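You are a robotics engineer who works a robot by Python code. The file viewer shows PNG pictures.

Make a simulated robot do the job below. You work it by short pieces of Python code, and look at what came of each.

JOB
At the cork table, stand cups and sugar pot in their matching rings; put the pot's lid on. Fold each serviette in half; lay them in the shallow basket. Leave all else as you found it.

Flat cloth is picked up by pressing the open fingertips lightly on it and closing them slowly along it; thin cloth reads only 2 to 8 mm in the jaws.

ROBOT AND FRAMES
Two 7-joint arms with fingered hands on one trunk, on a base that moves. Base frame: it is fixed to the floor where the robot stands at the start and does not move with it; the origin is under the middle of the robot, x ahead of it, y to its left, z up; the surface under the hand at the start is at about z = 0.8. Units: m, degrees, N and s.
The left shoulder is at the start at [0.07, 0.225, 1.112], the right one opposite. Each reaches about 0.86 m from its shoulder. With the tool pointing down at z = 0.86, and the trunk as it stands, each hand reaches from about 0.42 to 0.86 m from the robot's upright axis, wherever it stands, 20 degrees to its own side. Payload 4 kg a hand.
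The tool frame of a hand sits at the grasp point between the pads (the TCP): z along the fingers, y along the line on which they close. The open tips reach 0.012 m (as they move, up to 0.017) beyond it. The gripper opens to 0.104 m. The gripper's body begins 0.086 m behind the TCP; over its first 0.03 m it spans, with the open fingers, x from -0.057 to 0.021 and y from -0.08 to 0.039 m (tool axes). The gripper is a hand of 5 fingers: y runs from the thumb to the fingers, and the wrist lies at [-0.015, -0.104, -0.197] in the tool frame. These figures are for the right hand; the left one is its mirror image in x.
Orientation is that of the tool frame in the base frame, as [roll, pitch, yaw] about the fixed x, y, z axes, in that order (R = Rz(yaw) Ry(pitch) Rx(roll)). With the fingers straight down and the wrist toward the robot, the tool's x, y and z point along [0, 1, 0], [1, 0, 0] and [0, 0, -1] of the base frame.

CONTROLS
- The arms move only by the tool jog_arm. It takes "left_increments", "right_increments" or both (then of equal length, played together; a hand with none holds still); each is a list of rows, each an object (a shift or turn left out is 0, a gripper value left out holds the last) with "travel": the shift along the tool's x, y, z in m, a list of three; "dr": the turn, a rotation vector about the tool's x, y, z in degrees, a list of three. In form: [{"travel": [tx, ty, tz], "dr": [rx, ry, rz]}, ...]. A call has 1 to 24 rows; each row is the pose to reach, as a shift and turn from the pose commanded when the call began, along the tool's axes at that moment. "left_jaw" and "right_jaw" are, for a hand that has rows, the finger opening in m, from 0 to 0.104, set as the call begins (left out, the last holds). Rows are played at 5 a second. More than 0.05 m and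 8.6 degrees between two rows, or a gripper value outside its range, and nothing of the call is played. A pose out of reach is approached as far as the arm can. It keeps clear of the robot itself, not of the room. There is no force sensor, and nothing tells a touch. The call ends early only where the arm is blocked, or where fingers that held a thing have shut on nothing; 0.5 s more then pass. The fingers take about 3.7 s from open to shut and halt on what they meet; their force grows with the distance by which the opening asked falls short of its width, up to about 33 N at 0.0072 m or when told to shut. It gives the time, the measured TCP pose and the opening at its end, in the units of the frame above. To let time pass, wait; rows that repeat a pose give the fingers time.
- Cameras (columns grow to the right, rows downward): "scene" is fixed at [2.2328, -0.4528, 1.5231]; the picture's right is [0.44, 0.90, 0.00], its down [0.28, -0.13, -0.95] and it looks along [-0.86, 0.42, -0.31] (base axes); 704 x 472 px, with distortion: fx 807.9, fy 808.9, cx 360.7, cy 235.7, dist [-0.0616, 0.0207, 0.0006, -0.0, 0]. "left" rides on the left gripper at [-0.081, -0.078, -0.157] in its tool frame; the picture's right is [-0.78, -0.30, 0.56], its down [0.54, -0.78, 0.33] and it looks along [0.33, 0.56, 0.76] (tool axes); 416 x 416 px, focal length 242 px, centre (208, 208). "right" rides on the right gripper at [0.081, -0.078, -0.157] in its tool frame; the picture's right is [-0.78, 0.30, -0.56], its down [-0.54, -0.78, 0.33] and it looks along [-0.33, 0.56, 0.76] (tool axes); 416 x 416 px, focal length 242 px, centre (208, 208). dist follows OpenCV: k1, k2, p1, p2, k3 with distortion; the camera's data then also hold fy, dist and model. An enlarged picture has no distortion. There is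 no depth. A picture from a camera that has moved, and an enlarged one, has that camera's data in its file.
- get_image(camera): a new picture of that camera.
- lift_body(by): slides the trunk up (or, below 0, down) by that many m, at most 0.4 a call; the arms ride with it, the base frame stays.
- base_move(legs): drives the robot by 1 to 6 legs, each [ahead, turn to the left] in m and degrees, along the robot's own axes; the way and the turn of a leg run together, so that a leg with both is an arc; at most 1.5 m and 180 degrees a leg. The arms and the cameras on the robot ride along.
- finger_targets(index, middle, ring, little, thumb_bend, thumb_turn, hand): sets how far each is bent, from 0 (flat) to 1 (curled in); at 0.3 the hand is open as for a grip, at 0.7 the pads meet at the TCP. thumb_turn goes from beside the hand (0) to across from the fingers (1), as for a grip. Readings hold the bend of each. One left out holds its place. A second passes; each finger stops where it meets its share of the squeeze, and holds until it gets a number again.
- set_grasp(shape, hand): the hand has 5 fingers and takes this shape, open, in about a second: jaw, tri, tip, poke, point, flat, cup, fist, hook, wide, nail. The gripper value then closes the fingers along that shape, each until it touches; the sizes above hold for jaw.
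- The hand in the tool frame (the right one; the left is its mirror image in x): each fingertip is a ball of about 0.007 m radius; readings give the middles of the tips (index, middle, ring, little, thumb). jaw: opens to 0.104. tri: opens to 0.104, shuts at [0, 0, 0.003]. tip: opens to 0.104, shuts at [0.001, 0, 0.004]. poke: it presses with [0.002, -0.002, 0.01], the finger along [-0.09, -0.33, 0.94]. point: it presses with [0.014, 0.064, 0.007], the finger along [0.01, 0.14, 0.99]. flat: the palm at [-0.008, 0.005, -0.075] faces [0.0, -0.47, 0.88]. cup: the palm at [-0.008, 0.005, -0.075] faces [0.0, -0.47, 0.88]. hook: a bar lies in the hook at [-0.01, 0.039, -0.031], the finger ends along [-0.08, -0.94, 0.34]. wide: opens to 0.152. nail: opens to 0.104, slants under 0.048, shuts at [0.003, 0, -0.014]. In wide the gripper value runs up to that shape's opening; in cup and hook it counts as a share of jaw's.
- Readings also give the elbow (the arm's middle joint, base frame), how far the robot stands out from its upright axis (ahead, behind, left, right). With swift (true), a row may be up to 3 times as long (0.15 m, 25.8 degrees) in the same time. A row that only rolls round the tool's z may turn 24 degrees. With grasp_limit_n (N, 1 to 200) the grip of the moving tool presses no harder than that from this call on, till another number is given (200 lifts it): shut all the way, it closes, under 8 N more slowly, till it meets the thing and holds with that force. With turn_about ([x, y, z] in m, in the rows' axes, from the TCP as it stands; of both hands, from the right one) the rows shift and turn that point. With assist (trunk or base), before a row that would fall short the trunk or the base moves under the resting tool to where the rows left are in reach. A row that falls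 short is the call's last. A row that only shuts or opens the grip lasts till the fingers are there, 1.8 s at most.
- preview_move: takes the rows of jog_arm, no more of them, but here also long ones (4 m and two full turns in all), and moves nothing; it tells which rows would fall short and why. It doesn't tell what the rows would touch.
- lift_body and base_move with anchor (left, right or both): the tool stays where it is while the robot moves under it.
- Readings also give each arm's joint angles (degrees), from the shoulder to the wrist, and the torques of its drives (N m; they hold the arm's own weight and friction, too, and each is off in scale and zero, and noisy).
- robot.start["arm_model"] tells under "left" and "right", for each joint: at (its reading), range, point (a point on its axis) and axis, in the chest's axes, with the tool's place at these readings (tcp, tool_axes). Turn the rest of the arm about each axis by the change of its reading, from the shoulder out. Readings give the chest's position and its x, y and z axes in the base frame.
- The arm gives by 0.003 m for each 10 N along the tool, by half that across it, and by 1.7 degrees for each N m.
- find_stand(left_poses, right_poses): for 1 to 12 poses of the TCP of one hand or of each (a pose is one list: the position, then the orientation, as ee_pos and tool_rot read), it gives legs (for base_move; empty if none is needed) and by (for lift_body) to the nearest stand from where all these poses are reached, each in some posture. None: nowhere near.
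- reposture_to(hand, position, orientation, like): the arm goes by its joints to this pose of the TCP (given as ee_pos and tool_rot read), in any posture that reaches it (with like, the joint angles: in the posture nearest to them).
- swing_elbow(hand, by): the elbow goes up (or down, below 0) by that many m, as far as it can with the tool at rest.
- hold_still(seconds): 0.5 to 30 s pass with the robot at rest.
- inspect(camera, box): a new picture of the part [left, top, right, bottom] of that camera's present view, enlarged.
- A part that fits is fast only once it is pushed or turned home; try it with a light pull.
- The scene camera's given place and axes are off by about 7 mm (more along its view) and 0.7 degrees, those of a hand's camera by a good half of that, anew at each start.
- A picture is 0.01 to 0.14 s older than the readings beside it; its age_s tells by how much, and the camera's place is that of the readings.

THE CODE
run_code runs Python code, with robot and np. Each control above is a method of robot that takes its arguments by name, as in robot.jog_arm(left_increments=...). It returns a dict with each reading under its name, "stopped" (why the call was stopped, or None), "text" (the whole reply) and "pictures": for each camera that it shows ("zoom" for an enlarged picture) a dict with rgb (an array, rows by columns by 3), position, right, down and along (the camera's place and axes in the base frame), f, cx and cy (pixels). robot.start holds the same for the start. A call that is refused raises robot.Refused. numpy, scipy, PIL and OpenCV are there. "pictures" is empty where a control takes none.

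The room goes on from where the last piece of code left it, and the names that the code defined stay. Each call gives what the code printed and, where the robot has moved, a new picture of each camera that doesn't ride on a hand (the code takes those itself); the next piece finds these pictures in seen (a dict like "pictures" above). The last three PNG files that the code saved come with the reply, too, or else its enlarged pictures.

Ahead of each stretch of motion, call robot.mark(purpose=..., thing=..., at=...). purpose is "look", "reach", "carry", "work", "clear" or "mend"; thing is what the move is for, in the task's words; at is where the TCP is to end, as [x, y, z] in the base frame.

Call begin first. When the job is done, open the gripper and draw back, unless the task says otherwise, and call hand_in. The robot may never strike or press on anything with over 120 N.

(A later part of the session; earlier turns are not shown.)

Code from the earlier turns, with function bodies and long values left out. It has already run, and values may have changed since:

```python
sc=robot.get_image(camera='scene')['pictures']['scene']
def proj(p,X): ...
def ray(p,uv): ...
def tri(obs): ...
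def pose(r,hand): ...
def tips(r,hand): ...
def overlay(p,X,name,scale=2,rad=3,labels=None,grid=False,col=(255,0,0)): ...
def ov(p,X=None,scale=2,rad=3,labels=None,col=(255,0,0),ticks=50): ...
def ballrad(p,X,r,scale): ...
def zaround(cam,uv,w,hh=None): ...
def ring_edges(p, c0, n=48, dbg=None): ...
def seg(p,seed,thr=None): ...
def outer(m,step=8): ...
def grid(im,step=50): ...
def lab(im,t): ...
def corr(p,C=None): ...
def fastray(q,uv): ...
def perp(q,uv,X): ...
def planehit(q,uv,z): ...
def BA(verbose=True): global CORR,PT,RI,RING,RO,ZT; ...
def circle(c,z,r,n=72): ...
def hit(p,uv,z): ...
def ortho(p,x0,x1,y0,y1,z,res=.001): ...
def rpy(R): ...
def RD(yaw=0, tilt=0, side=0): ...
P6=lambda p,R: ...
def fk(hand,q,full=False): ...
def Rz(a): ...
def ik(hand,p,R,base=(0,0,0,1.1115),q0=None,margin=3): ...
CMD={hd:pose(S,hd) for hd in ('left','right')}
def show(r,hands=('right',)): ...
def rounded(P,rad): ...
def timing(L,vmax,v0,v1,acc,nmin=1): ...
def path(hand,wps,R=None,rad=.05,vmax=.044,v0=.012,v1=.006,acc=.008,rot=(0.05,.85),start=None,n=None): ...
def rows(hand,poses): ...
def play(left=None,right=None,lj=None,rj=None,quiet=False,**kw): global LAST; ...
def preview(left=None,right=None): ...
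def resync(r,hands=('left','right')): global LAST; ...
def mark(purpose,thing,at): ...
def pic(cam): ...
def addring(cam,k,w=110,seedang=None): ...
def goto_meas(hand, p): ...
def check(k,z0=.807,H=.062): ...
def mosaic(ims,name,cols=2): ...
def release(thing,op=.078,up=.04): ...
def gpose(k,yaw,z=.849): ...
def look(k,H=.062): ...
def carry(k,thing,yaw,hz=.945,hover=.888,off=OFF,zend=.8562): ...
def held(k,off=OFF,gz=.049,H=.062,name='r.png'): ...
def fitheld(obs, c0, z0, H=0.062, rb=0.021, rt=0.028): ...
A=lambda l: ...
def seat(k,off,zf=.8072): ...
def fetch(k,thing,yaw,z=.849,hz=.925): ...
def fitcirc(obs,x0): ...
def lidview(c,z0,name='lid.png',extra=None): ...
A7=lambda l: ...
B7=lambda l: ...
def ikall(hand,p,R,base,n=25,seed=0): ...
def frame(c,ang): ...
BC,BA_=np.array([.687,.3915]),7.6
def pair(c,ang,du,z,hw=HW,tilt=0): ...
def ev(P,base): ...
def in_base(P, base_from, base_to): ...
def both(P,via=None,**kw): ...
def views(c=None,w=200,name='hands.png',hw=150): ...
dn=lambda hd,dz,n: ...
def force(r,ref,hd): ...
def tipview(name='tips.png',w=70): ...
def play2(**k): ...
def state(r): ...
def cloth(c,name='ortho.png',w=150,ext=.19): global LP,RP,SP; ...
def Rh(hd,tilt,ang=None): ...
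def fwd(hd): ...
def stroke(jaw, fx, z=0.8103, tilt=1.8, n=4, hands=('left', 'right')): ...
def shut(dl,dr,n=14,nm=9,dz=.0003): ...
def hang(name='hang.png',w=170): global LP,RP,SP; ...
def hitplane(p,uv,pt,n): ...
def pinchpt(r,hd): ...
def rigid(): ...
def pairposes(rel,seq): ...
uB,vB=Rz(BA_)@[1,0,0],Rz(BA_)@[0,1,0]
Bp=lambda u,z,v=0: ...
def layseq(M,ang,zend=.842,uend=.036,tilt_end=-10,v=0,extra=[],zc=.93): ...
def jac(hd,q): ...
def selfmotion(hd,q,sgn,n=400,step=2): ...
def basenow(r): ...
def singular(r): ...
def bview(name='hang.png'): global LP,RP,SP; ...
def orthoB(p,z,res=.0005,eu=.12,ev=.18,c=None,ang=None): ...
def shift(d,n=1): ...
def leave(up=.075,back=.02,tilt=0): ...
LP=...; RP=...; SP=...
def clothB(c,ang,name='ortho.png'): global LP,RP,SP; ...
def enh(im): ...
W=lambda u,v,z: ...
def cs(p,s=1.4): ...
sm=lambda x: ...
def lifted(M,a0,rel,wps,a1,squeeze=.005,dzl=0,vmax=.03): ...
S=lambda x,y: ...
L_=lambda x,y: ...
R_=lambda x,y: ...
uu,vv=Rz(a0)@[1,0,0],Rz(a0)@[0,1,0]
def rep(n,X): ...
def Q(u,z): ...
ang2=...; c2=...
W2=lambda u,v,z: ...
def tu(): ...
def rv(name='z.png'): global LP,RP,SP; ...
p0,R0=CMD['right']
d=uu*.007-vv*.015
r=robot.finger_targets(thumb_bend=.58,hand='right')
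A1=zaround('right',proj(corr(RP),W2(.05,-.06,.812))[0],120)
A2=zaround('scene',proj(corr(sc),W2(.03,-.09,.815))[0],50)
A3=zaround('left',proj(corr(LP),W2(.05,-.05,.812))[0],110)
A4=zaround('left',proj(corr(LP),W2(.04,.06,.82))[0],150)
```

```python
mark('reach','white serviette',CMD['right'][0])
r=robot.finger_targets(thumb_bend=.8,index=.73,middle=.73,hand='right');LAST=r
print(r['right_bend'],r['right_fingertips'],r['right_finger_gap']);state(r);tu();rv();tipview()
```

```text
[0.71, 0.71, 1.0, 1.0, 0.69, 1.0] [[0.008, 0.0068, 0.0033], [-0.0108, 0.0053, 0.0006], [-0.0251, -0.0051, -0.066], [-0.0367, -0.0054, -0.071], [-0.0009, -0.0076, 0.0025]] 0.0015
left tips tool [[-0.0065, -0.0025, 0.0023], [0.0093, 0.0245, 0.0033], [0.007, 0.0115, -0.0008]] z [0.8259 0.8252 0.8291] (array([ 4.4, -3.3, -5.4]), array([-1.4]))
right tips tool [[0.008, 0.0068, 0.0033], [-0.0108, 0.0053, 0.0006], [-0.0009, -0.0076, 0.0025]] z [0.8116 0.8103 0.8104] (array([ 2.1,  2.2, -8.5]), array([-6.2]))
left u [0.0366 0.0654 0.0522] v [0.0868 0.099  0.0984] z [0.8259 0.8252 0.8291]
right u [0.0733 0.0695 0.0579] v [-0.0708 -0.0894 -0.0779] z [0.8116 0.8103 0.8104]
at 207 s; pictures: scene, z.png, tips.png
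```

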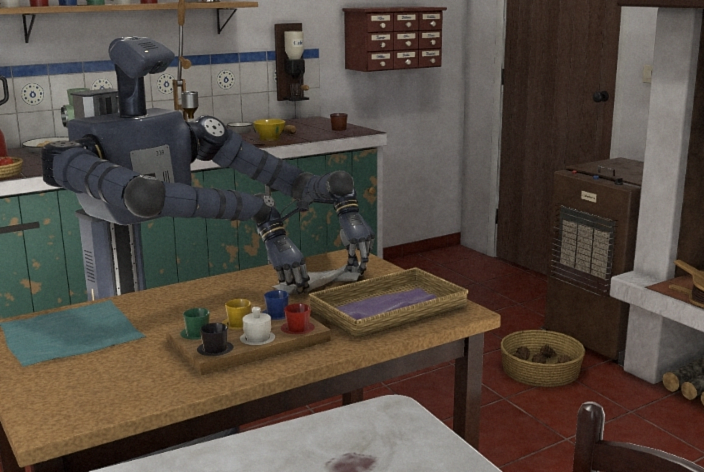

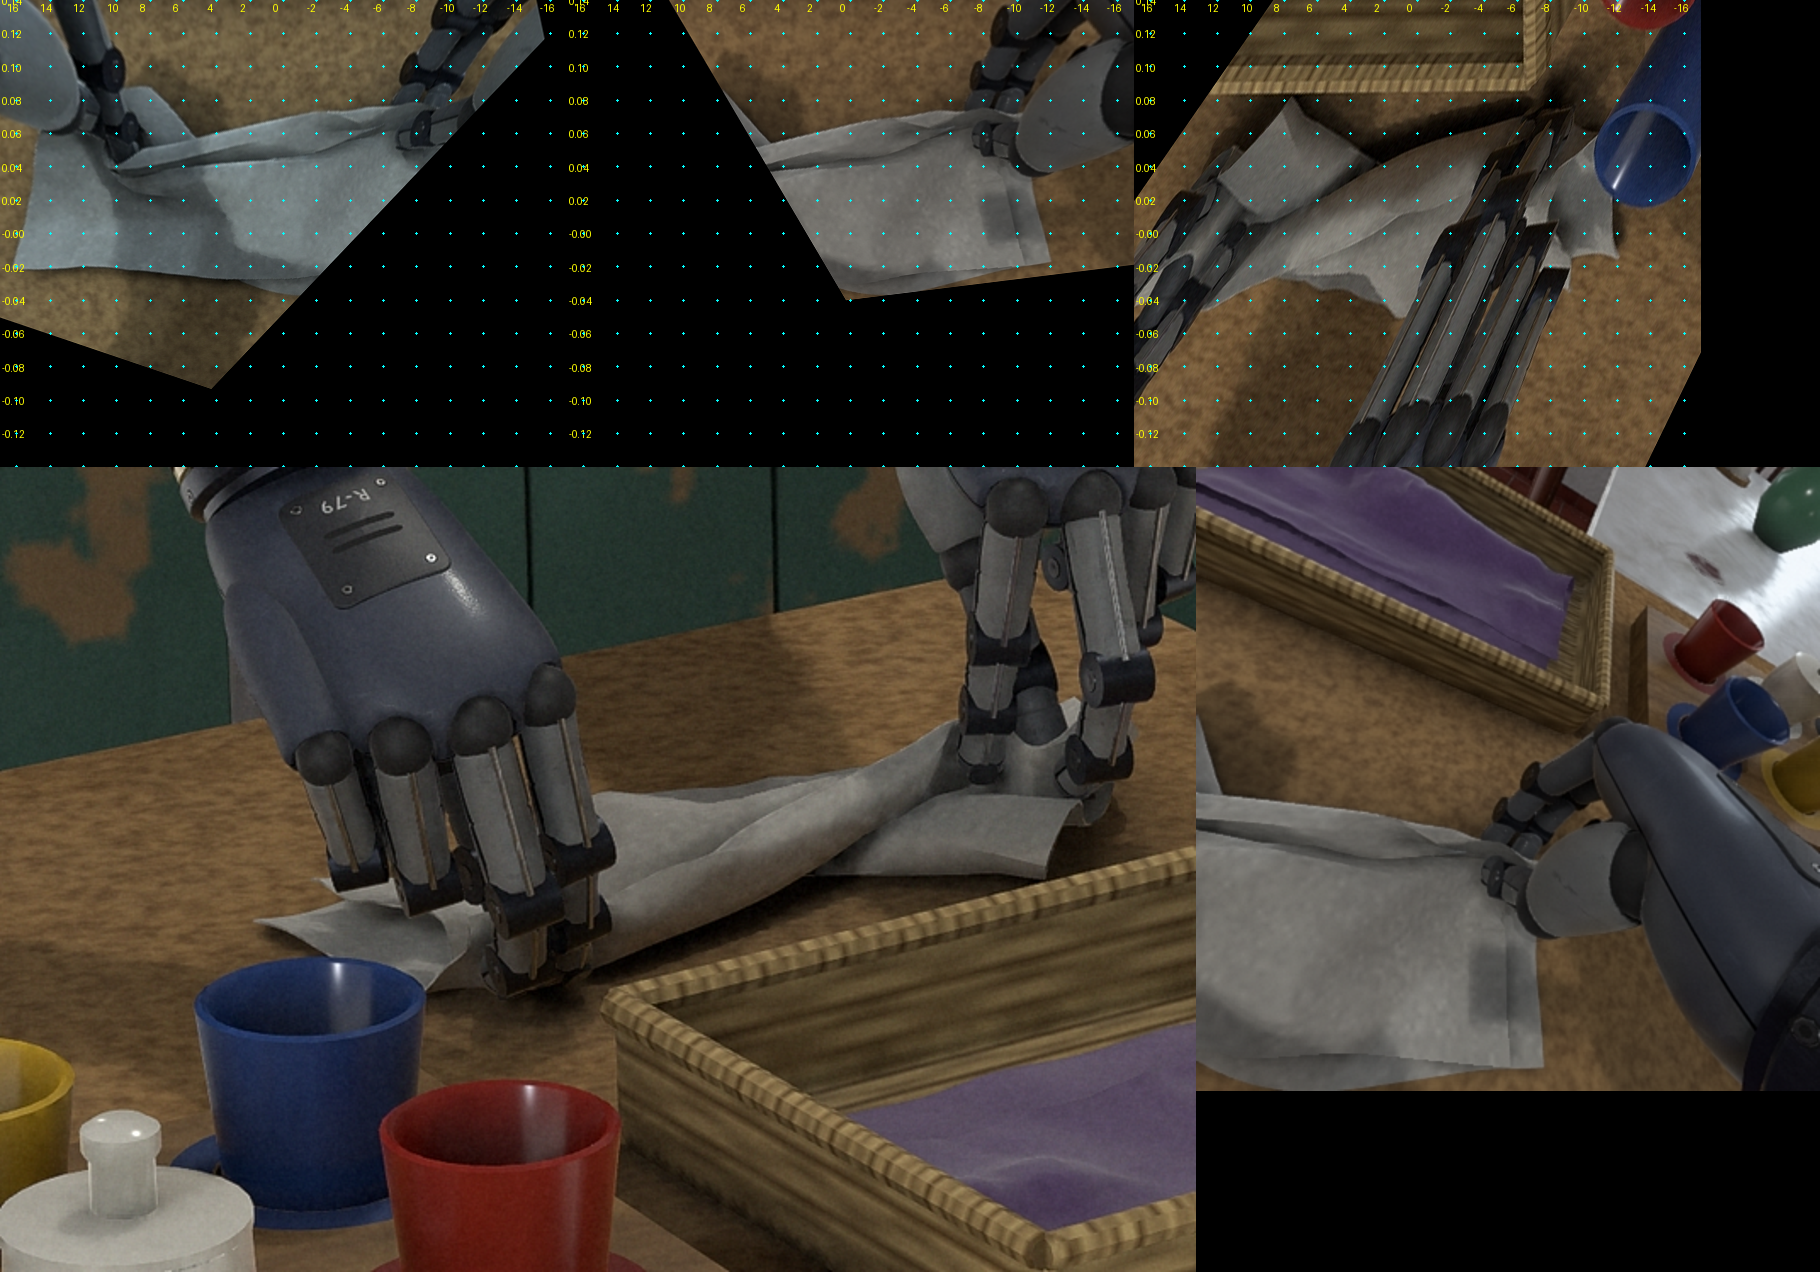

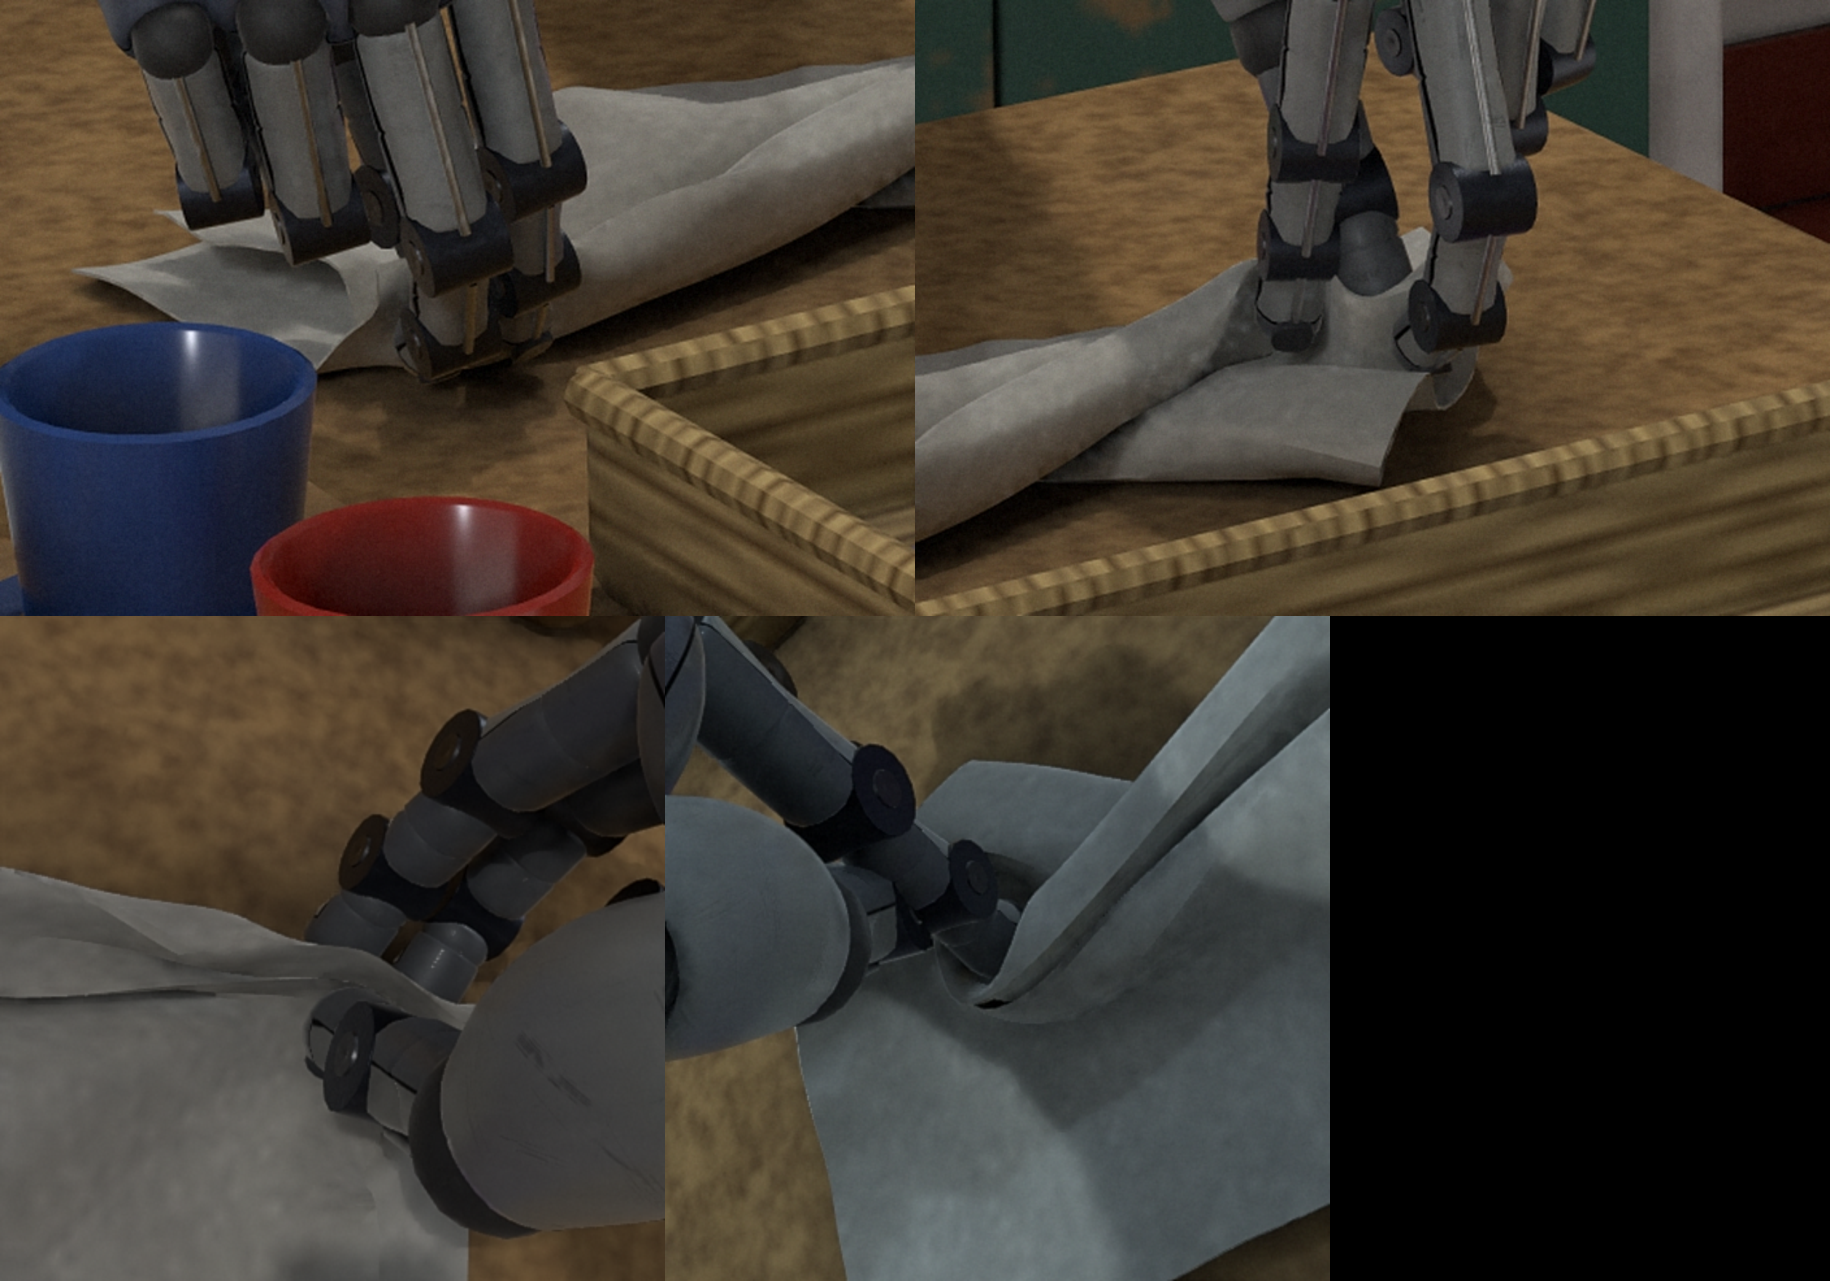

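```python
M,a1,rel=rigid();print(M,a1,{h:rel[h][0] for h in rel})
a,b=lifted(M,a1,rel,[M+[-.012,0,.04],np.r_[.432,.33,.93]],9.5,squeeze=.002,dzl=-.012,vmax=.022)
pv=preview(a,b);print(len(a),pv)
if pv.startswith('every'):
    mark('carry','white serviette',b[-1][0])
    r=play2(left=a,right=b);state(r);hang()
```

```text
[0.4818 0.3318 0.819 ] 11.45534322939117 {'left': array([-0.0119,  0.0857,  0.0092]), 'right': array([ 0.0009, -0.0871, -0.0059])}
10 every row is in reach
left fingertips at the last pose, as now bent (base frame): [[0.404, 0.405, 0.924], [0.432, 0.42, 0.924], [0.402, 0.437, 0.991], [0.403, 0.449, 0.997], [0.418, 0.418, 0.928]]
right fingertips at the last pose, as now bent (base frame): [[0.455, 0.253, 0.923], [0.452, 0.235, 0.921], [0.441, 0.207, 0.984], [0.44, 0.195, 0.986], [0.439, 0.245, 0.922]]
left t 209.3 pos [0.4065 0.4123 0.9265] err mm [ 0.2  0.7 -0.7] rot err [-0.3   0.01  0.19] gap 0.0 q [ 48.  54. -32. 108.  65. -80.  11.] elbow [0.025, 0.481, 0.99]
right t 209.3 pos [0.4474 0.2458 0.9243] err mm [0.3 0.5 0.2] rot err [ 0.1  -0.19  0.04] gap 0.0013 q [  95.    1.  -96.   94. -123.   93.  -58.] elbow [0.453, -0.094, 1.142]
stopped None chest [0.0041, -0.0571, 1.1127] base [0.0025, -0.0554, 23.0]
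left tips tool [[-0.0065, -0.0025, 0.0023], [0.0093, 0.0245, 0.0033], [0.007, 0.0115, -0.0008]] z [0.9242 0.9234 0.9274] (array([ 3.2, -2.9, -3.2]), array([-0.3]))
right tips tool [[0.0064, 0.0079, 0.0036], [-0.0108, 0.0053, 0.0006], [0.0005, -0.0062, 0.0018]] z [0.9222 0.9215 0.9226] (array([ 1.3,  1.4, -6.5]), array([-5.2]))
at 209 s; pictures: scene, hang.png
```

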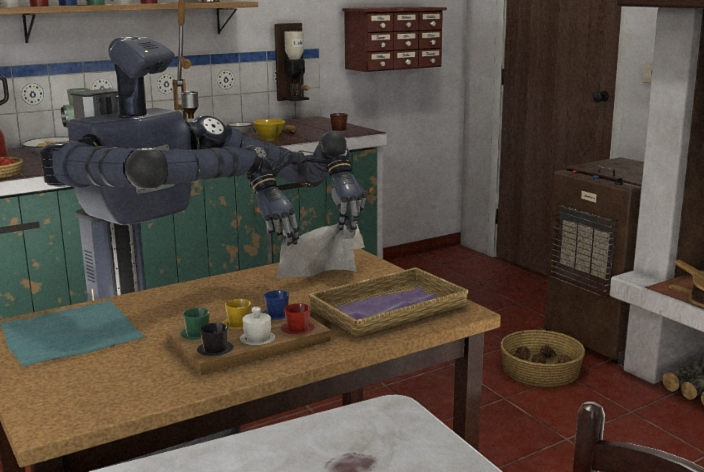

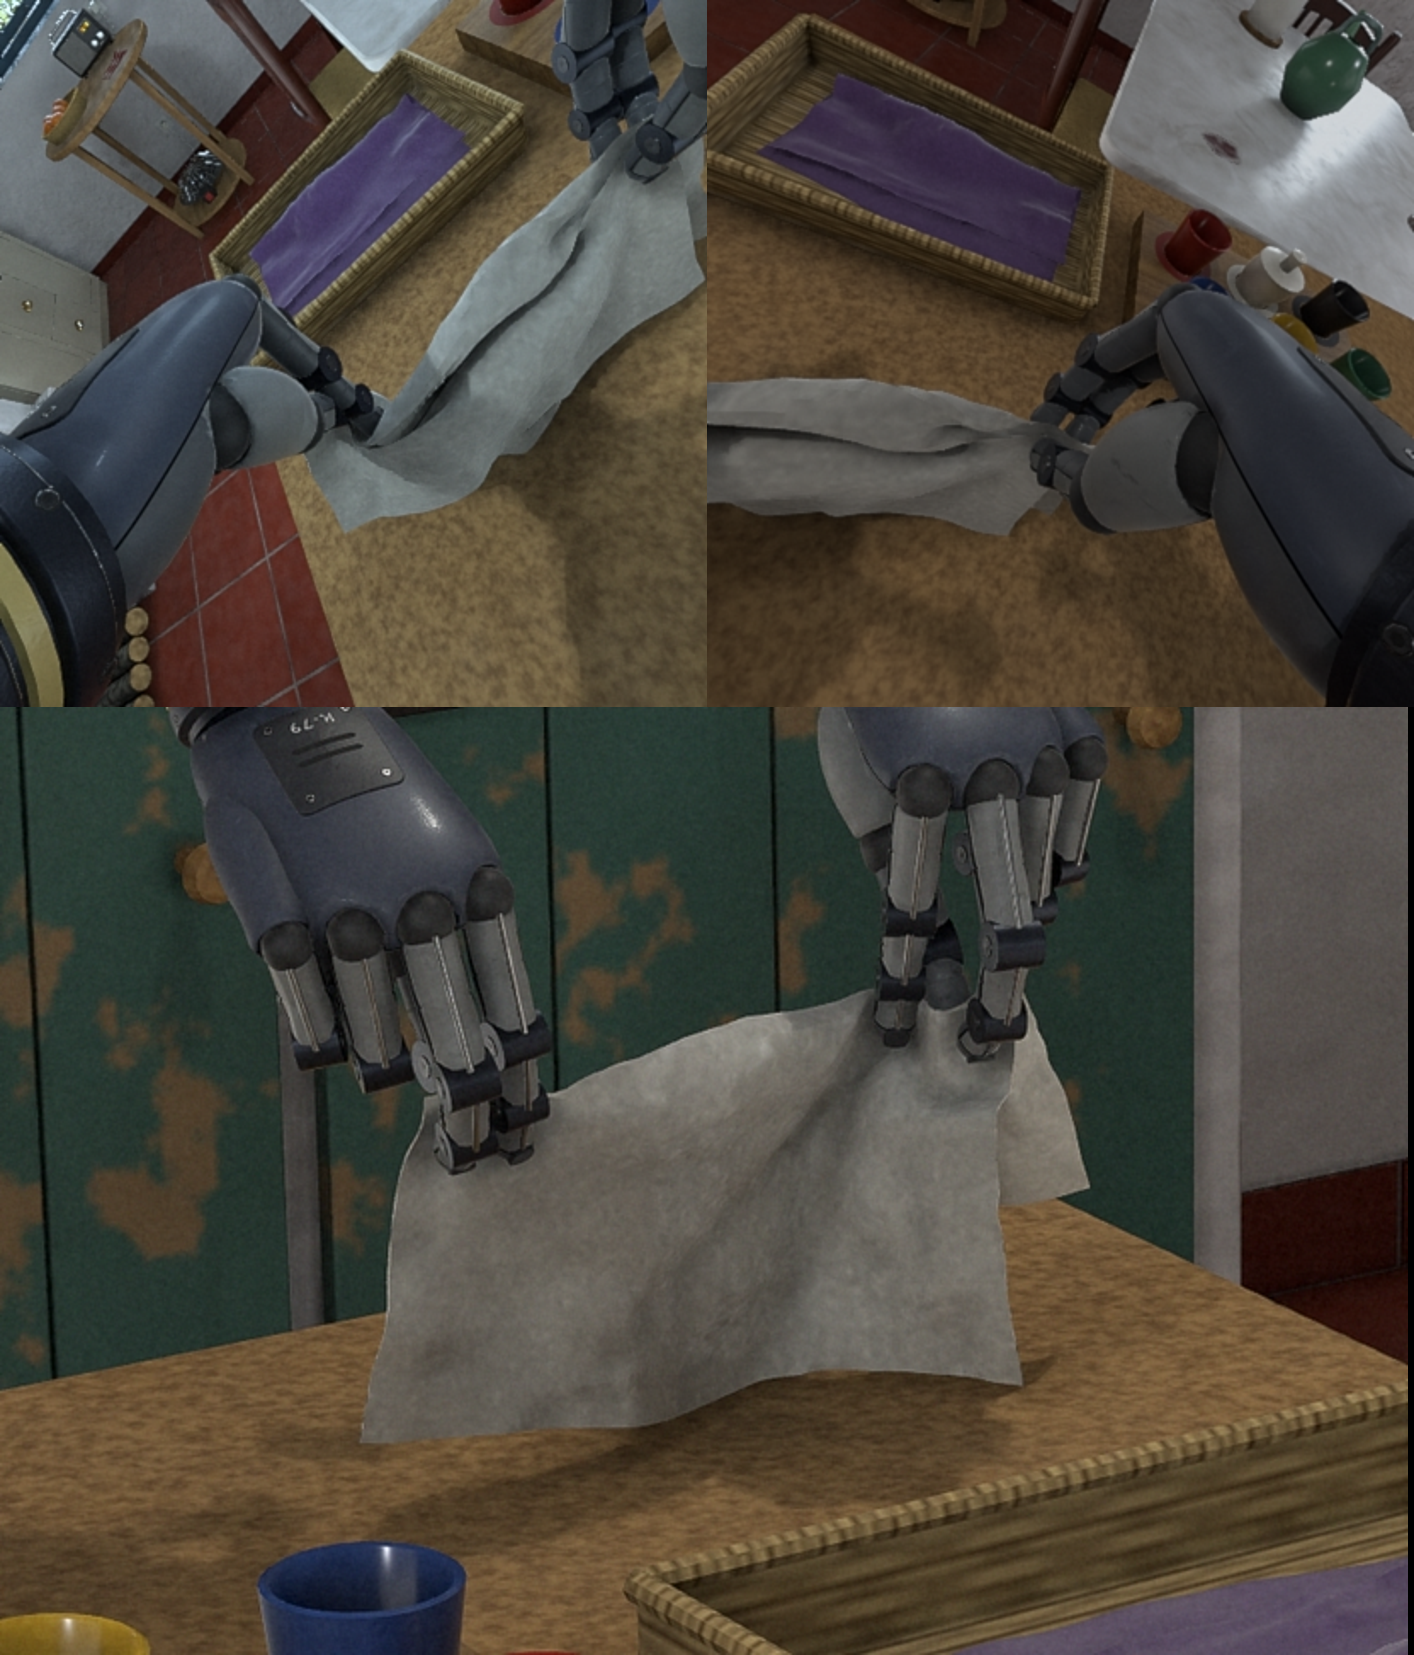

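```python
cS,cL,cR=corr(SP),corr(LP),corr(RP)
M,a0,rel=rigid();uu,vv=Rz(a0)@[1,0,0],Rz(a0)@[0,1,0]
print(M,a0)
for n,ob in [('nl',[S(1089,1189),L_(347,533)]),('nr',[R_(1008,536),L_(703,283)]),('fl',[S(1022,1384),L_(497,455)]),('fl2',[S(1022,1384),L_(527,452)])]:
    X,res=tri(ob);rep(n,X);print(res)
for n,xy in [('fr',(361,1442)),('fl',(1022,1384)),('cr',(426,1097)),('mid top',(740,1018)),('far mid',(720,1392))]:
    p,uv=S(*xy);d=ray(p,uv)[0];P0=np.array(p['position'])
    for du in (-.02,0,.02):
        t=((M+uu*du-P0)@uu)/(d@uu);rep(n,P0+t*d)
A2=zaround('left',(260,220),220);A3=zaround('right',(120,260),220)
mosaic([cs(A2,2.2),cs(A3,2.2)],'z.png')
```

```text
[0.4327 0.3308 0.9239] 9.876157843901968
nl u -0.021 v 0.157 z -0.073
[0.0002 0.0002]
nr u -0.026 v -0.103 z -0.120
[0.0025 0.0025]
fl u -0.008 v 0.084 z -0.129
[0.0297 0.0297]
fl2 u -0.013 v 0.075 z -0.128
[0.0395 0.0395]
fr u -0.020 v -0.120 z -0.098
fr u -0.000 v -0.132 z -0.090
fr u 0.020 v -0.144 z -0.081
fl u -0.020 v 0.128 z -0.133
fl u 0.000 v 0.114 z -0.125
fl u 0.020 v 0.099 z -0.116
cr u -0.020 v -0.093 z 0.006
cr u -0.000 v -0.105 z 0.013
cr u 0.020 v -0.117 z 0.020
mid top u -0.020 v 0.021 z 0.010
mid top u 0.000 v 0.008 z 0.018
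mid top u 0.020 v -0.006 z 0.025
far mid u -0.020 v 0.010 z -0.111
far mid u -0.000 v -0.003 z -0.102
far mid u 0.020 v -0.016 z -0.094
at 211 s; pictures: z.png
```

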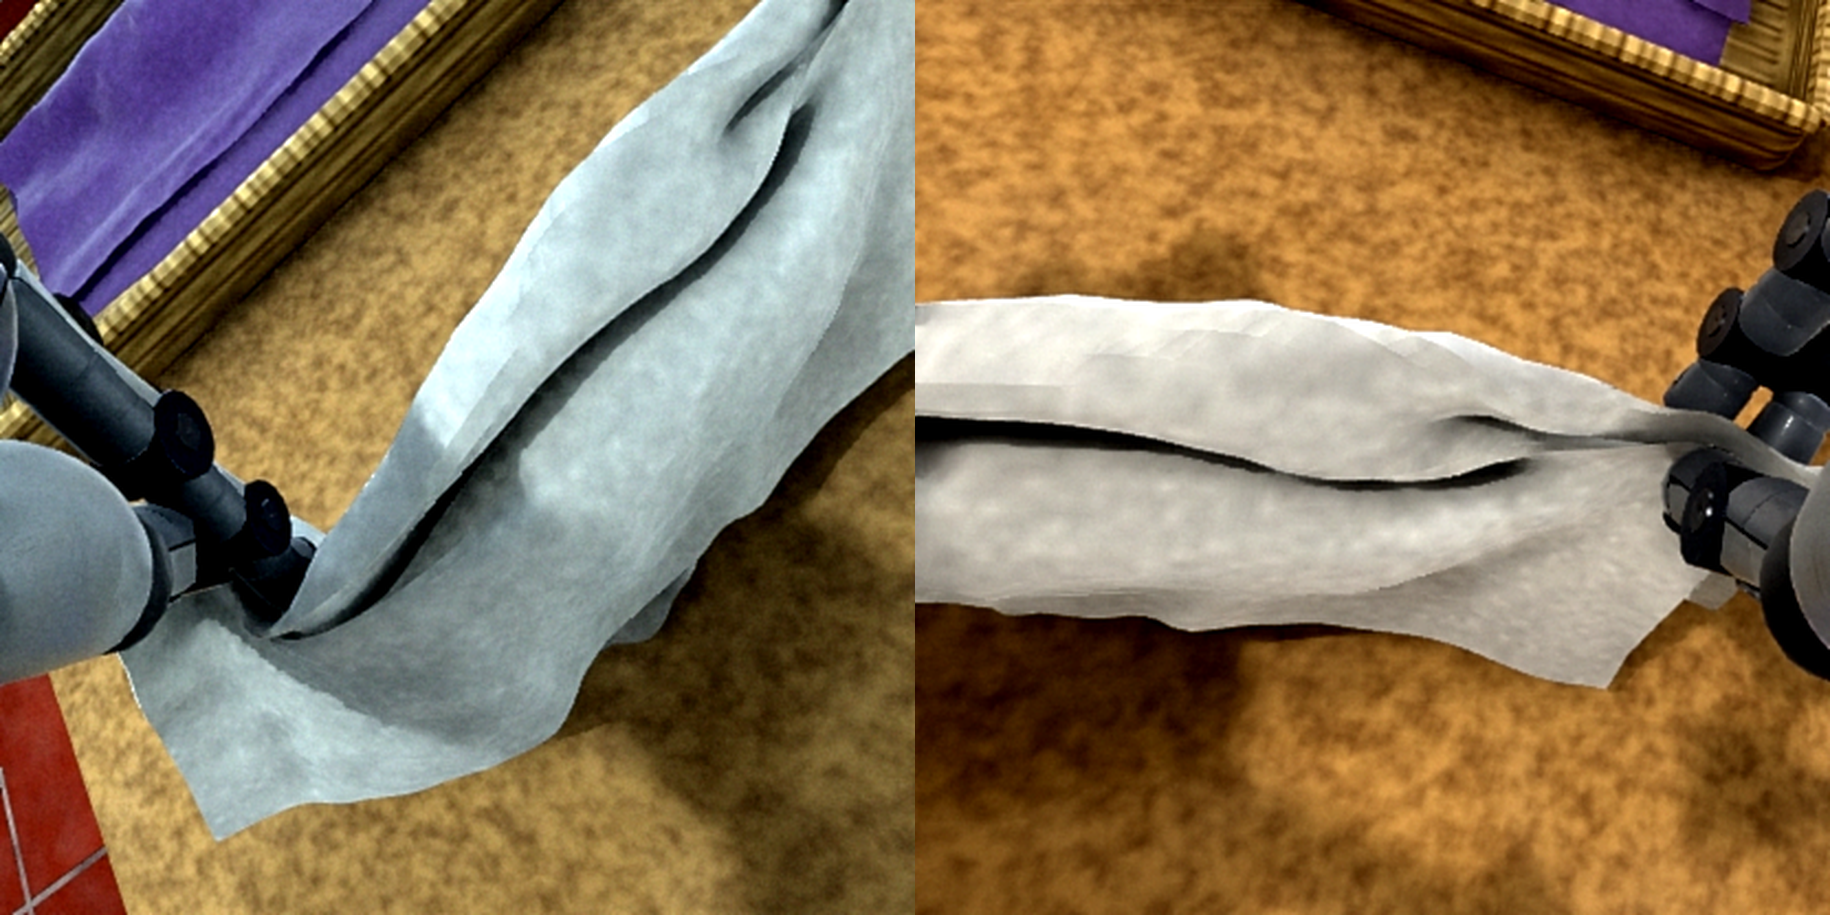

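```python
mark('carry','white serviette',Bp(.042,.83,-.09))
r=robot.base_move(legs=[[.13,0]]);resync(r);show(r,['left','right'])
M,a0,rel=rigid();print(M,a0,(M-Bp(0,0))@uB,(M-Bp(0,0))@vB)
def lay2(M,ang,wps,tilt_end=-6,aend=None):
    aend=BA_ if aend is None else aend
    D=rounded([M]+wps,.04);s=np.r_[0,np.cumsum(np.linalg.norm(np.diff(D,axis=0),axis=1))];L=s[-1]
    ss=timing(L,.016,.006,.004,.002)
    return [(np.array([np.interp(x,s,D[:,k]) for k in range(3)]),ang+(aend-ang)*sm(x/(.5*L)),tilt_end*sm((x-.2*L)/(.8*L))) for x in ss]
vv_=-.008
sq=lay2(M,a0,[Bp(-.06,.915,vv_),Bp(0,.87,vv_),Bp(.042,.830,vv_)],-6,BA_-1.5)
a,b=pairposes(rel,sq);print(len(a));print(preview(a,b))
```

```text
left t 212.6 pos [0.5237 0.4623 0.9268] err mm [0. 0. 0.] rot err [0. 0. 0.] gap 0.0 q [ 48.  54. -32. 108.  65. -80.  12.] elbow [0.143, 0.531, 0.99]
right t 212.6 pos [0.5647 0.2958 0.9245] err mm [0. 0. 0.] rot err [0. 0. 0.] gap 0.0013 q [  95.    1.  -96.   94. -123.   93.  -58.] elbow [0.571, -0.044, 1.142]
stopped None chest [0.1214, -0.0073, 1.1127] base [0.1211, -0.0091, 23.4]
[0.55   0.3808 0.9242] 9.906796267561669 -0.13722334768792233 0.007480049643599424
17
every row is in reach
left fingertips at the last pose, as now bent (base frame): [[0.706, 0.466, 0.832], [0.735, 0.479, 0.828], [0.713, 0.499, 0.898], [0.715, 0.511, 0.904], [0.721, 0.477, 0.833]]
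right fingertips at the last pose, as now bent (base frame): [[0.748, 0.309, 0.827], [0.743, 0.293, 0.827], [0.736, 0.267, 0.89], [0.735, 0.254, 0.893], [0.732, 0.305, 0.829]]
at 213 s; pictures: scene
```

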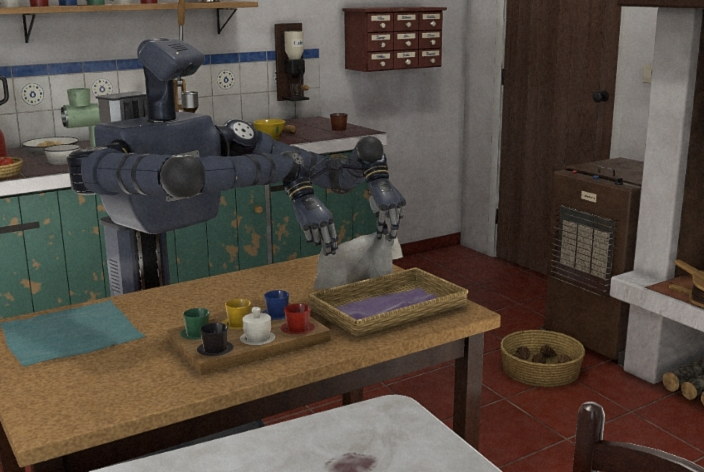

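```python
LP=pic('left');RP=pic('right')
mosaic([orthoB(p,.843,.0005,.14,.19) for p in (LP,RP)],'z.png')
```

```text
at 214 s; pictures: z.png
```

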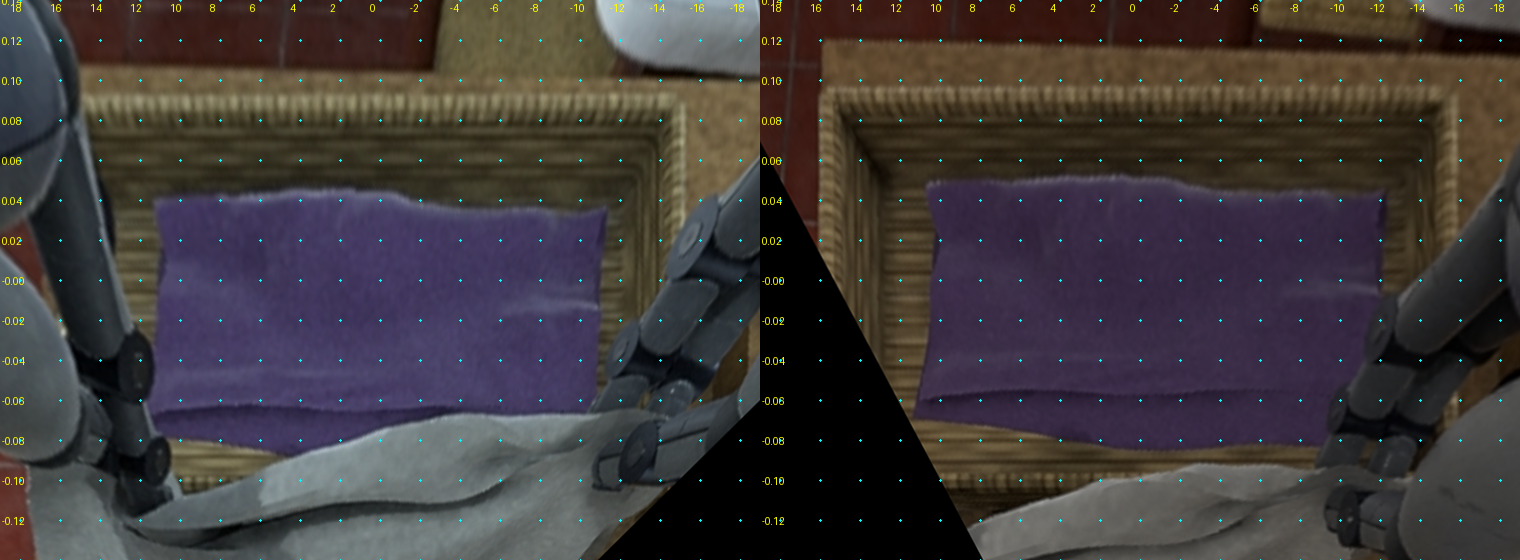

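```python
sq=lay2(M,a0,[Bp(-.065,.915,vv_),Bp(-.005,.87,vv_),Bp(.037,.831,vv_)],-5,BA_-1.5)
a,b=pairposes(rel,sq)
mark('carry','white serviette',b[-1][0])
r=play2(left=a,right=b);state(r)
def bv(name='z.png',z=.812):
    global LP,RP,SP
    LP=pic('left');RP=pic('right');SP=zaround('scene',proj(corr(sc),Bp(0,.84))[0],180)
    mosaic([orthoB(p,z,.0006,.14,.18) for p in (LP,RP,SP)]+[ov(SP,scale=1.6),ov(LP,scale=.8),ov(RP,scale=.8)],name,3)
bv()
```

```text
left t 217.8 pos [0.7046 0.4717 0.8342] err mm [ 0.4  0.1 -0.5] rot err [-0.21 -0.18 -0.03] gap 0.0 q [ 64.  23. -43.  53.  57. -69. -13.] elbow [0.314, 0.446, 0.992]
right t 217.8 pos [0.7343 0.3027 0.8309] err mm [ 0.5 -0.  -0.5] rot err [ 0.13 -0.2   0.06] gap 0.0013 q [  86.   -0.  -99.   57. -123.   70.  -81.] elbow [0.569, -0.039, 1.084]
stopped None chest [0.1222, -0.0071, 1.1127] base [0.1211, -0.0091, 23.4]
left tips tool [[-0.0065, -0.0025, 0.0023], [0.0093, 0.0245, 0.0033], [0.007, 0.0115, -0.0008]] z [0.8322 0.8289 0.834 ] (array([ 3.4, -1.2, -8.1]), array([-5.7]))
right tips tool [[0.0064, 0.0079, 0.0036], [-0.0108, 0.0053, 0.0006], [0.0005, -0.0062, 0.0018]] z [0.828  0.8279 0.8297] (array([  3.7,   1.3, -12.4]), array([-9.4]))
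at 218 s; pictures: scene, z.png
```

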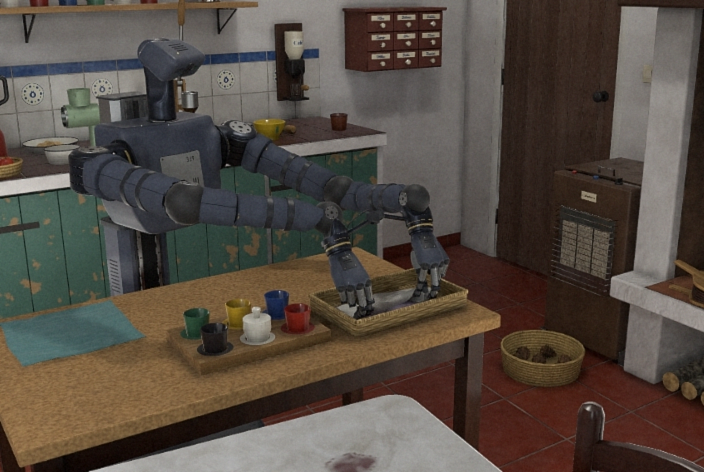

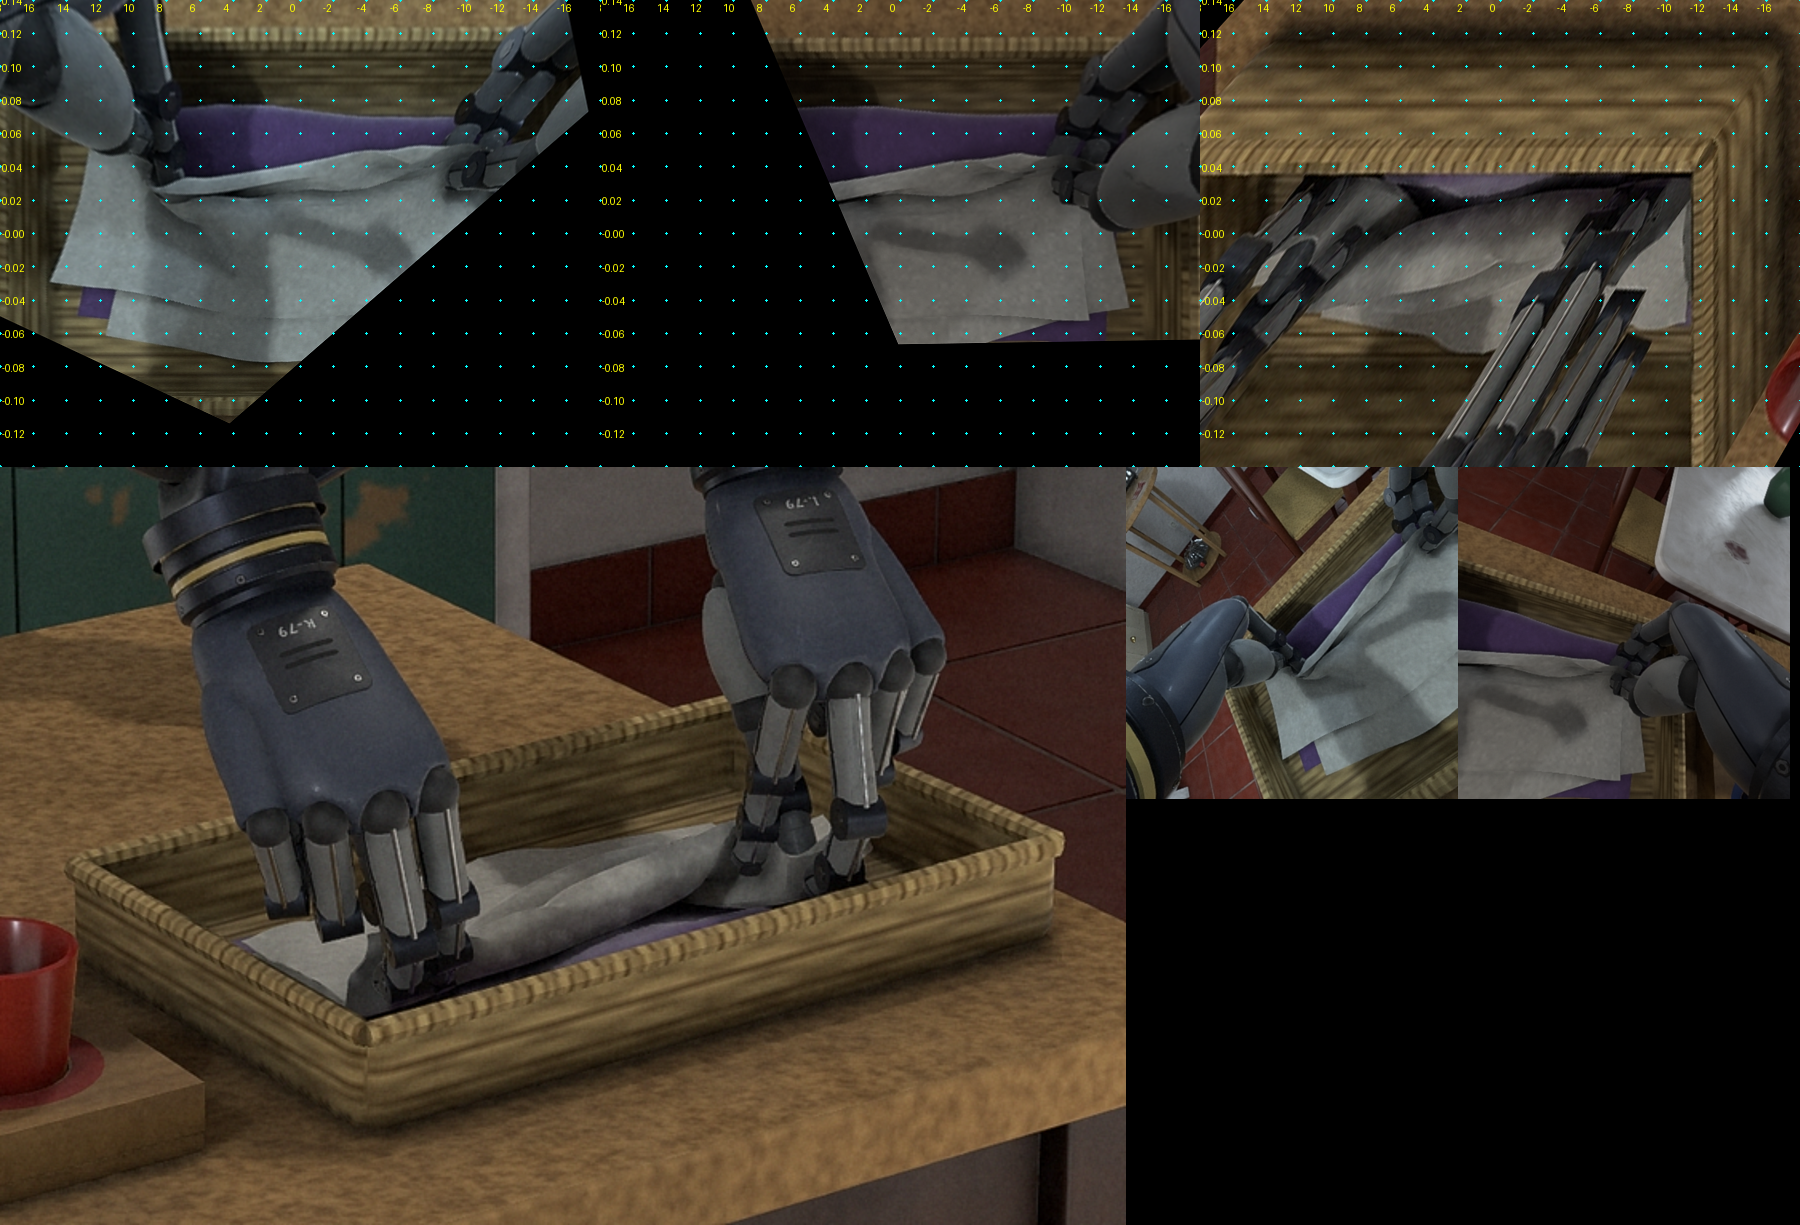

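```python
mark('clear','white serviette',CMD['right'][0]+[0,0,.08])
s_=shift(-uB*.005+[0,0,.003],4)
r=play2(left=s_['left']+s_['left'][-1:]*2,right=s_['right']+s_['right'][-1:]*2,lj=.026,rj=.026,grasp_limit_n=200);state(r);print(r['right_shape'],r['right_bend'])
bv()
```

```text
left t 219.1 pos [0.7001 0.4712 0.8369] err mm [ 0.9  0.3 -0.8] rot err [ 0.02  0.2  -0.04] gap 0.0275 q [ 64.  24. -43.  55.  57. -70. -12.] elbow [0.311, 0.449, 0.991]
right t 219.1 pos [0.7299 0.3024 0.8343] err mm [ 1.1  0.3 -0.1] rot err [ 0.12 -0.3   0.04] gap 0.027 q [  86.    0.  -99.   58. -123.   71.  -80.] elbow [0.57, -0.041, 1.086]
stopped None chest [0.1223, -0.0071, 1.1127] base [0.1211, -0.0091, 23.4]
left tips tool [[-0.0085, 0.0194, 0.0042], [0.0087, 0.02, 0.0044], [0.0, -0.0218, 0.0032]] z [0.8313 0.8308 0.8355] (array([ 3.3, -0.9, -8.2]), array([-6.]))
right tips tool [[0.0086, 0.02, 0.004], [-0.0084, 0.0199, 0.004], [-0.0005, -0.0206, 0.0031]] z [0.8306 0.8274 0.8326] (array([  3.1,   1.6, -11.4]), array([-8.9]))
tri [0.6, 0.6, 0.95, 0.96, 0.59, 1.0]
at 219 s; pictures: scene, z.png
```

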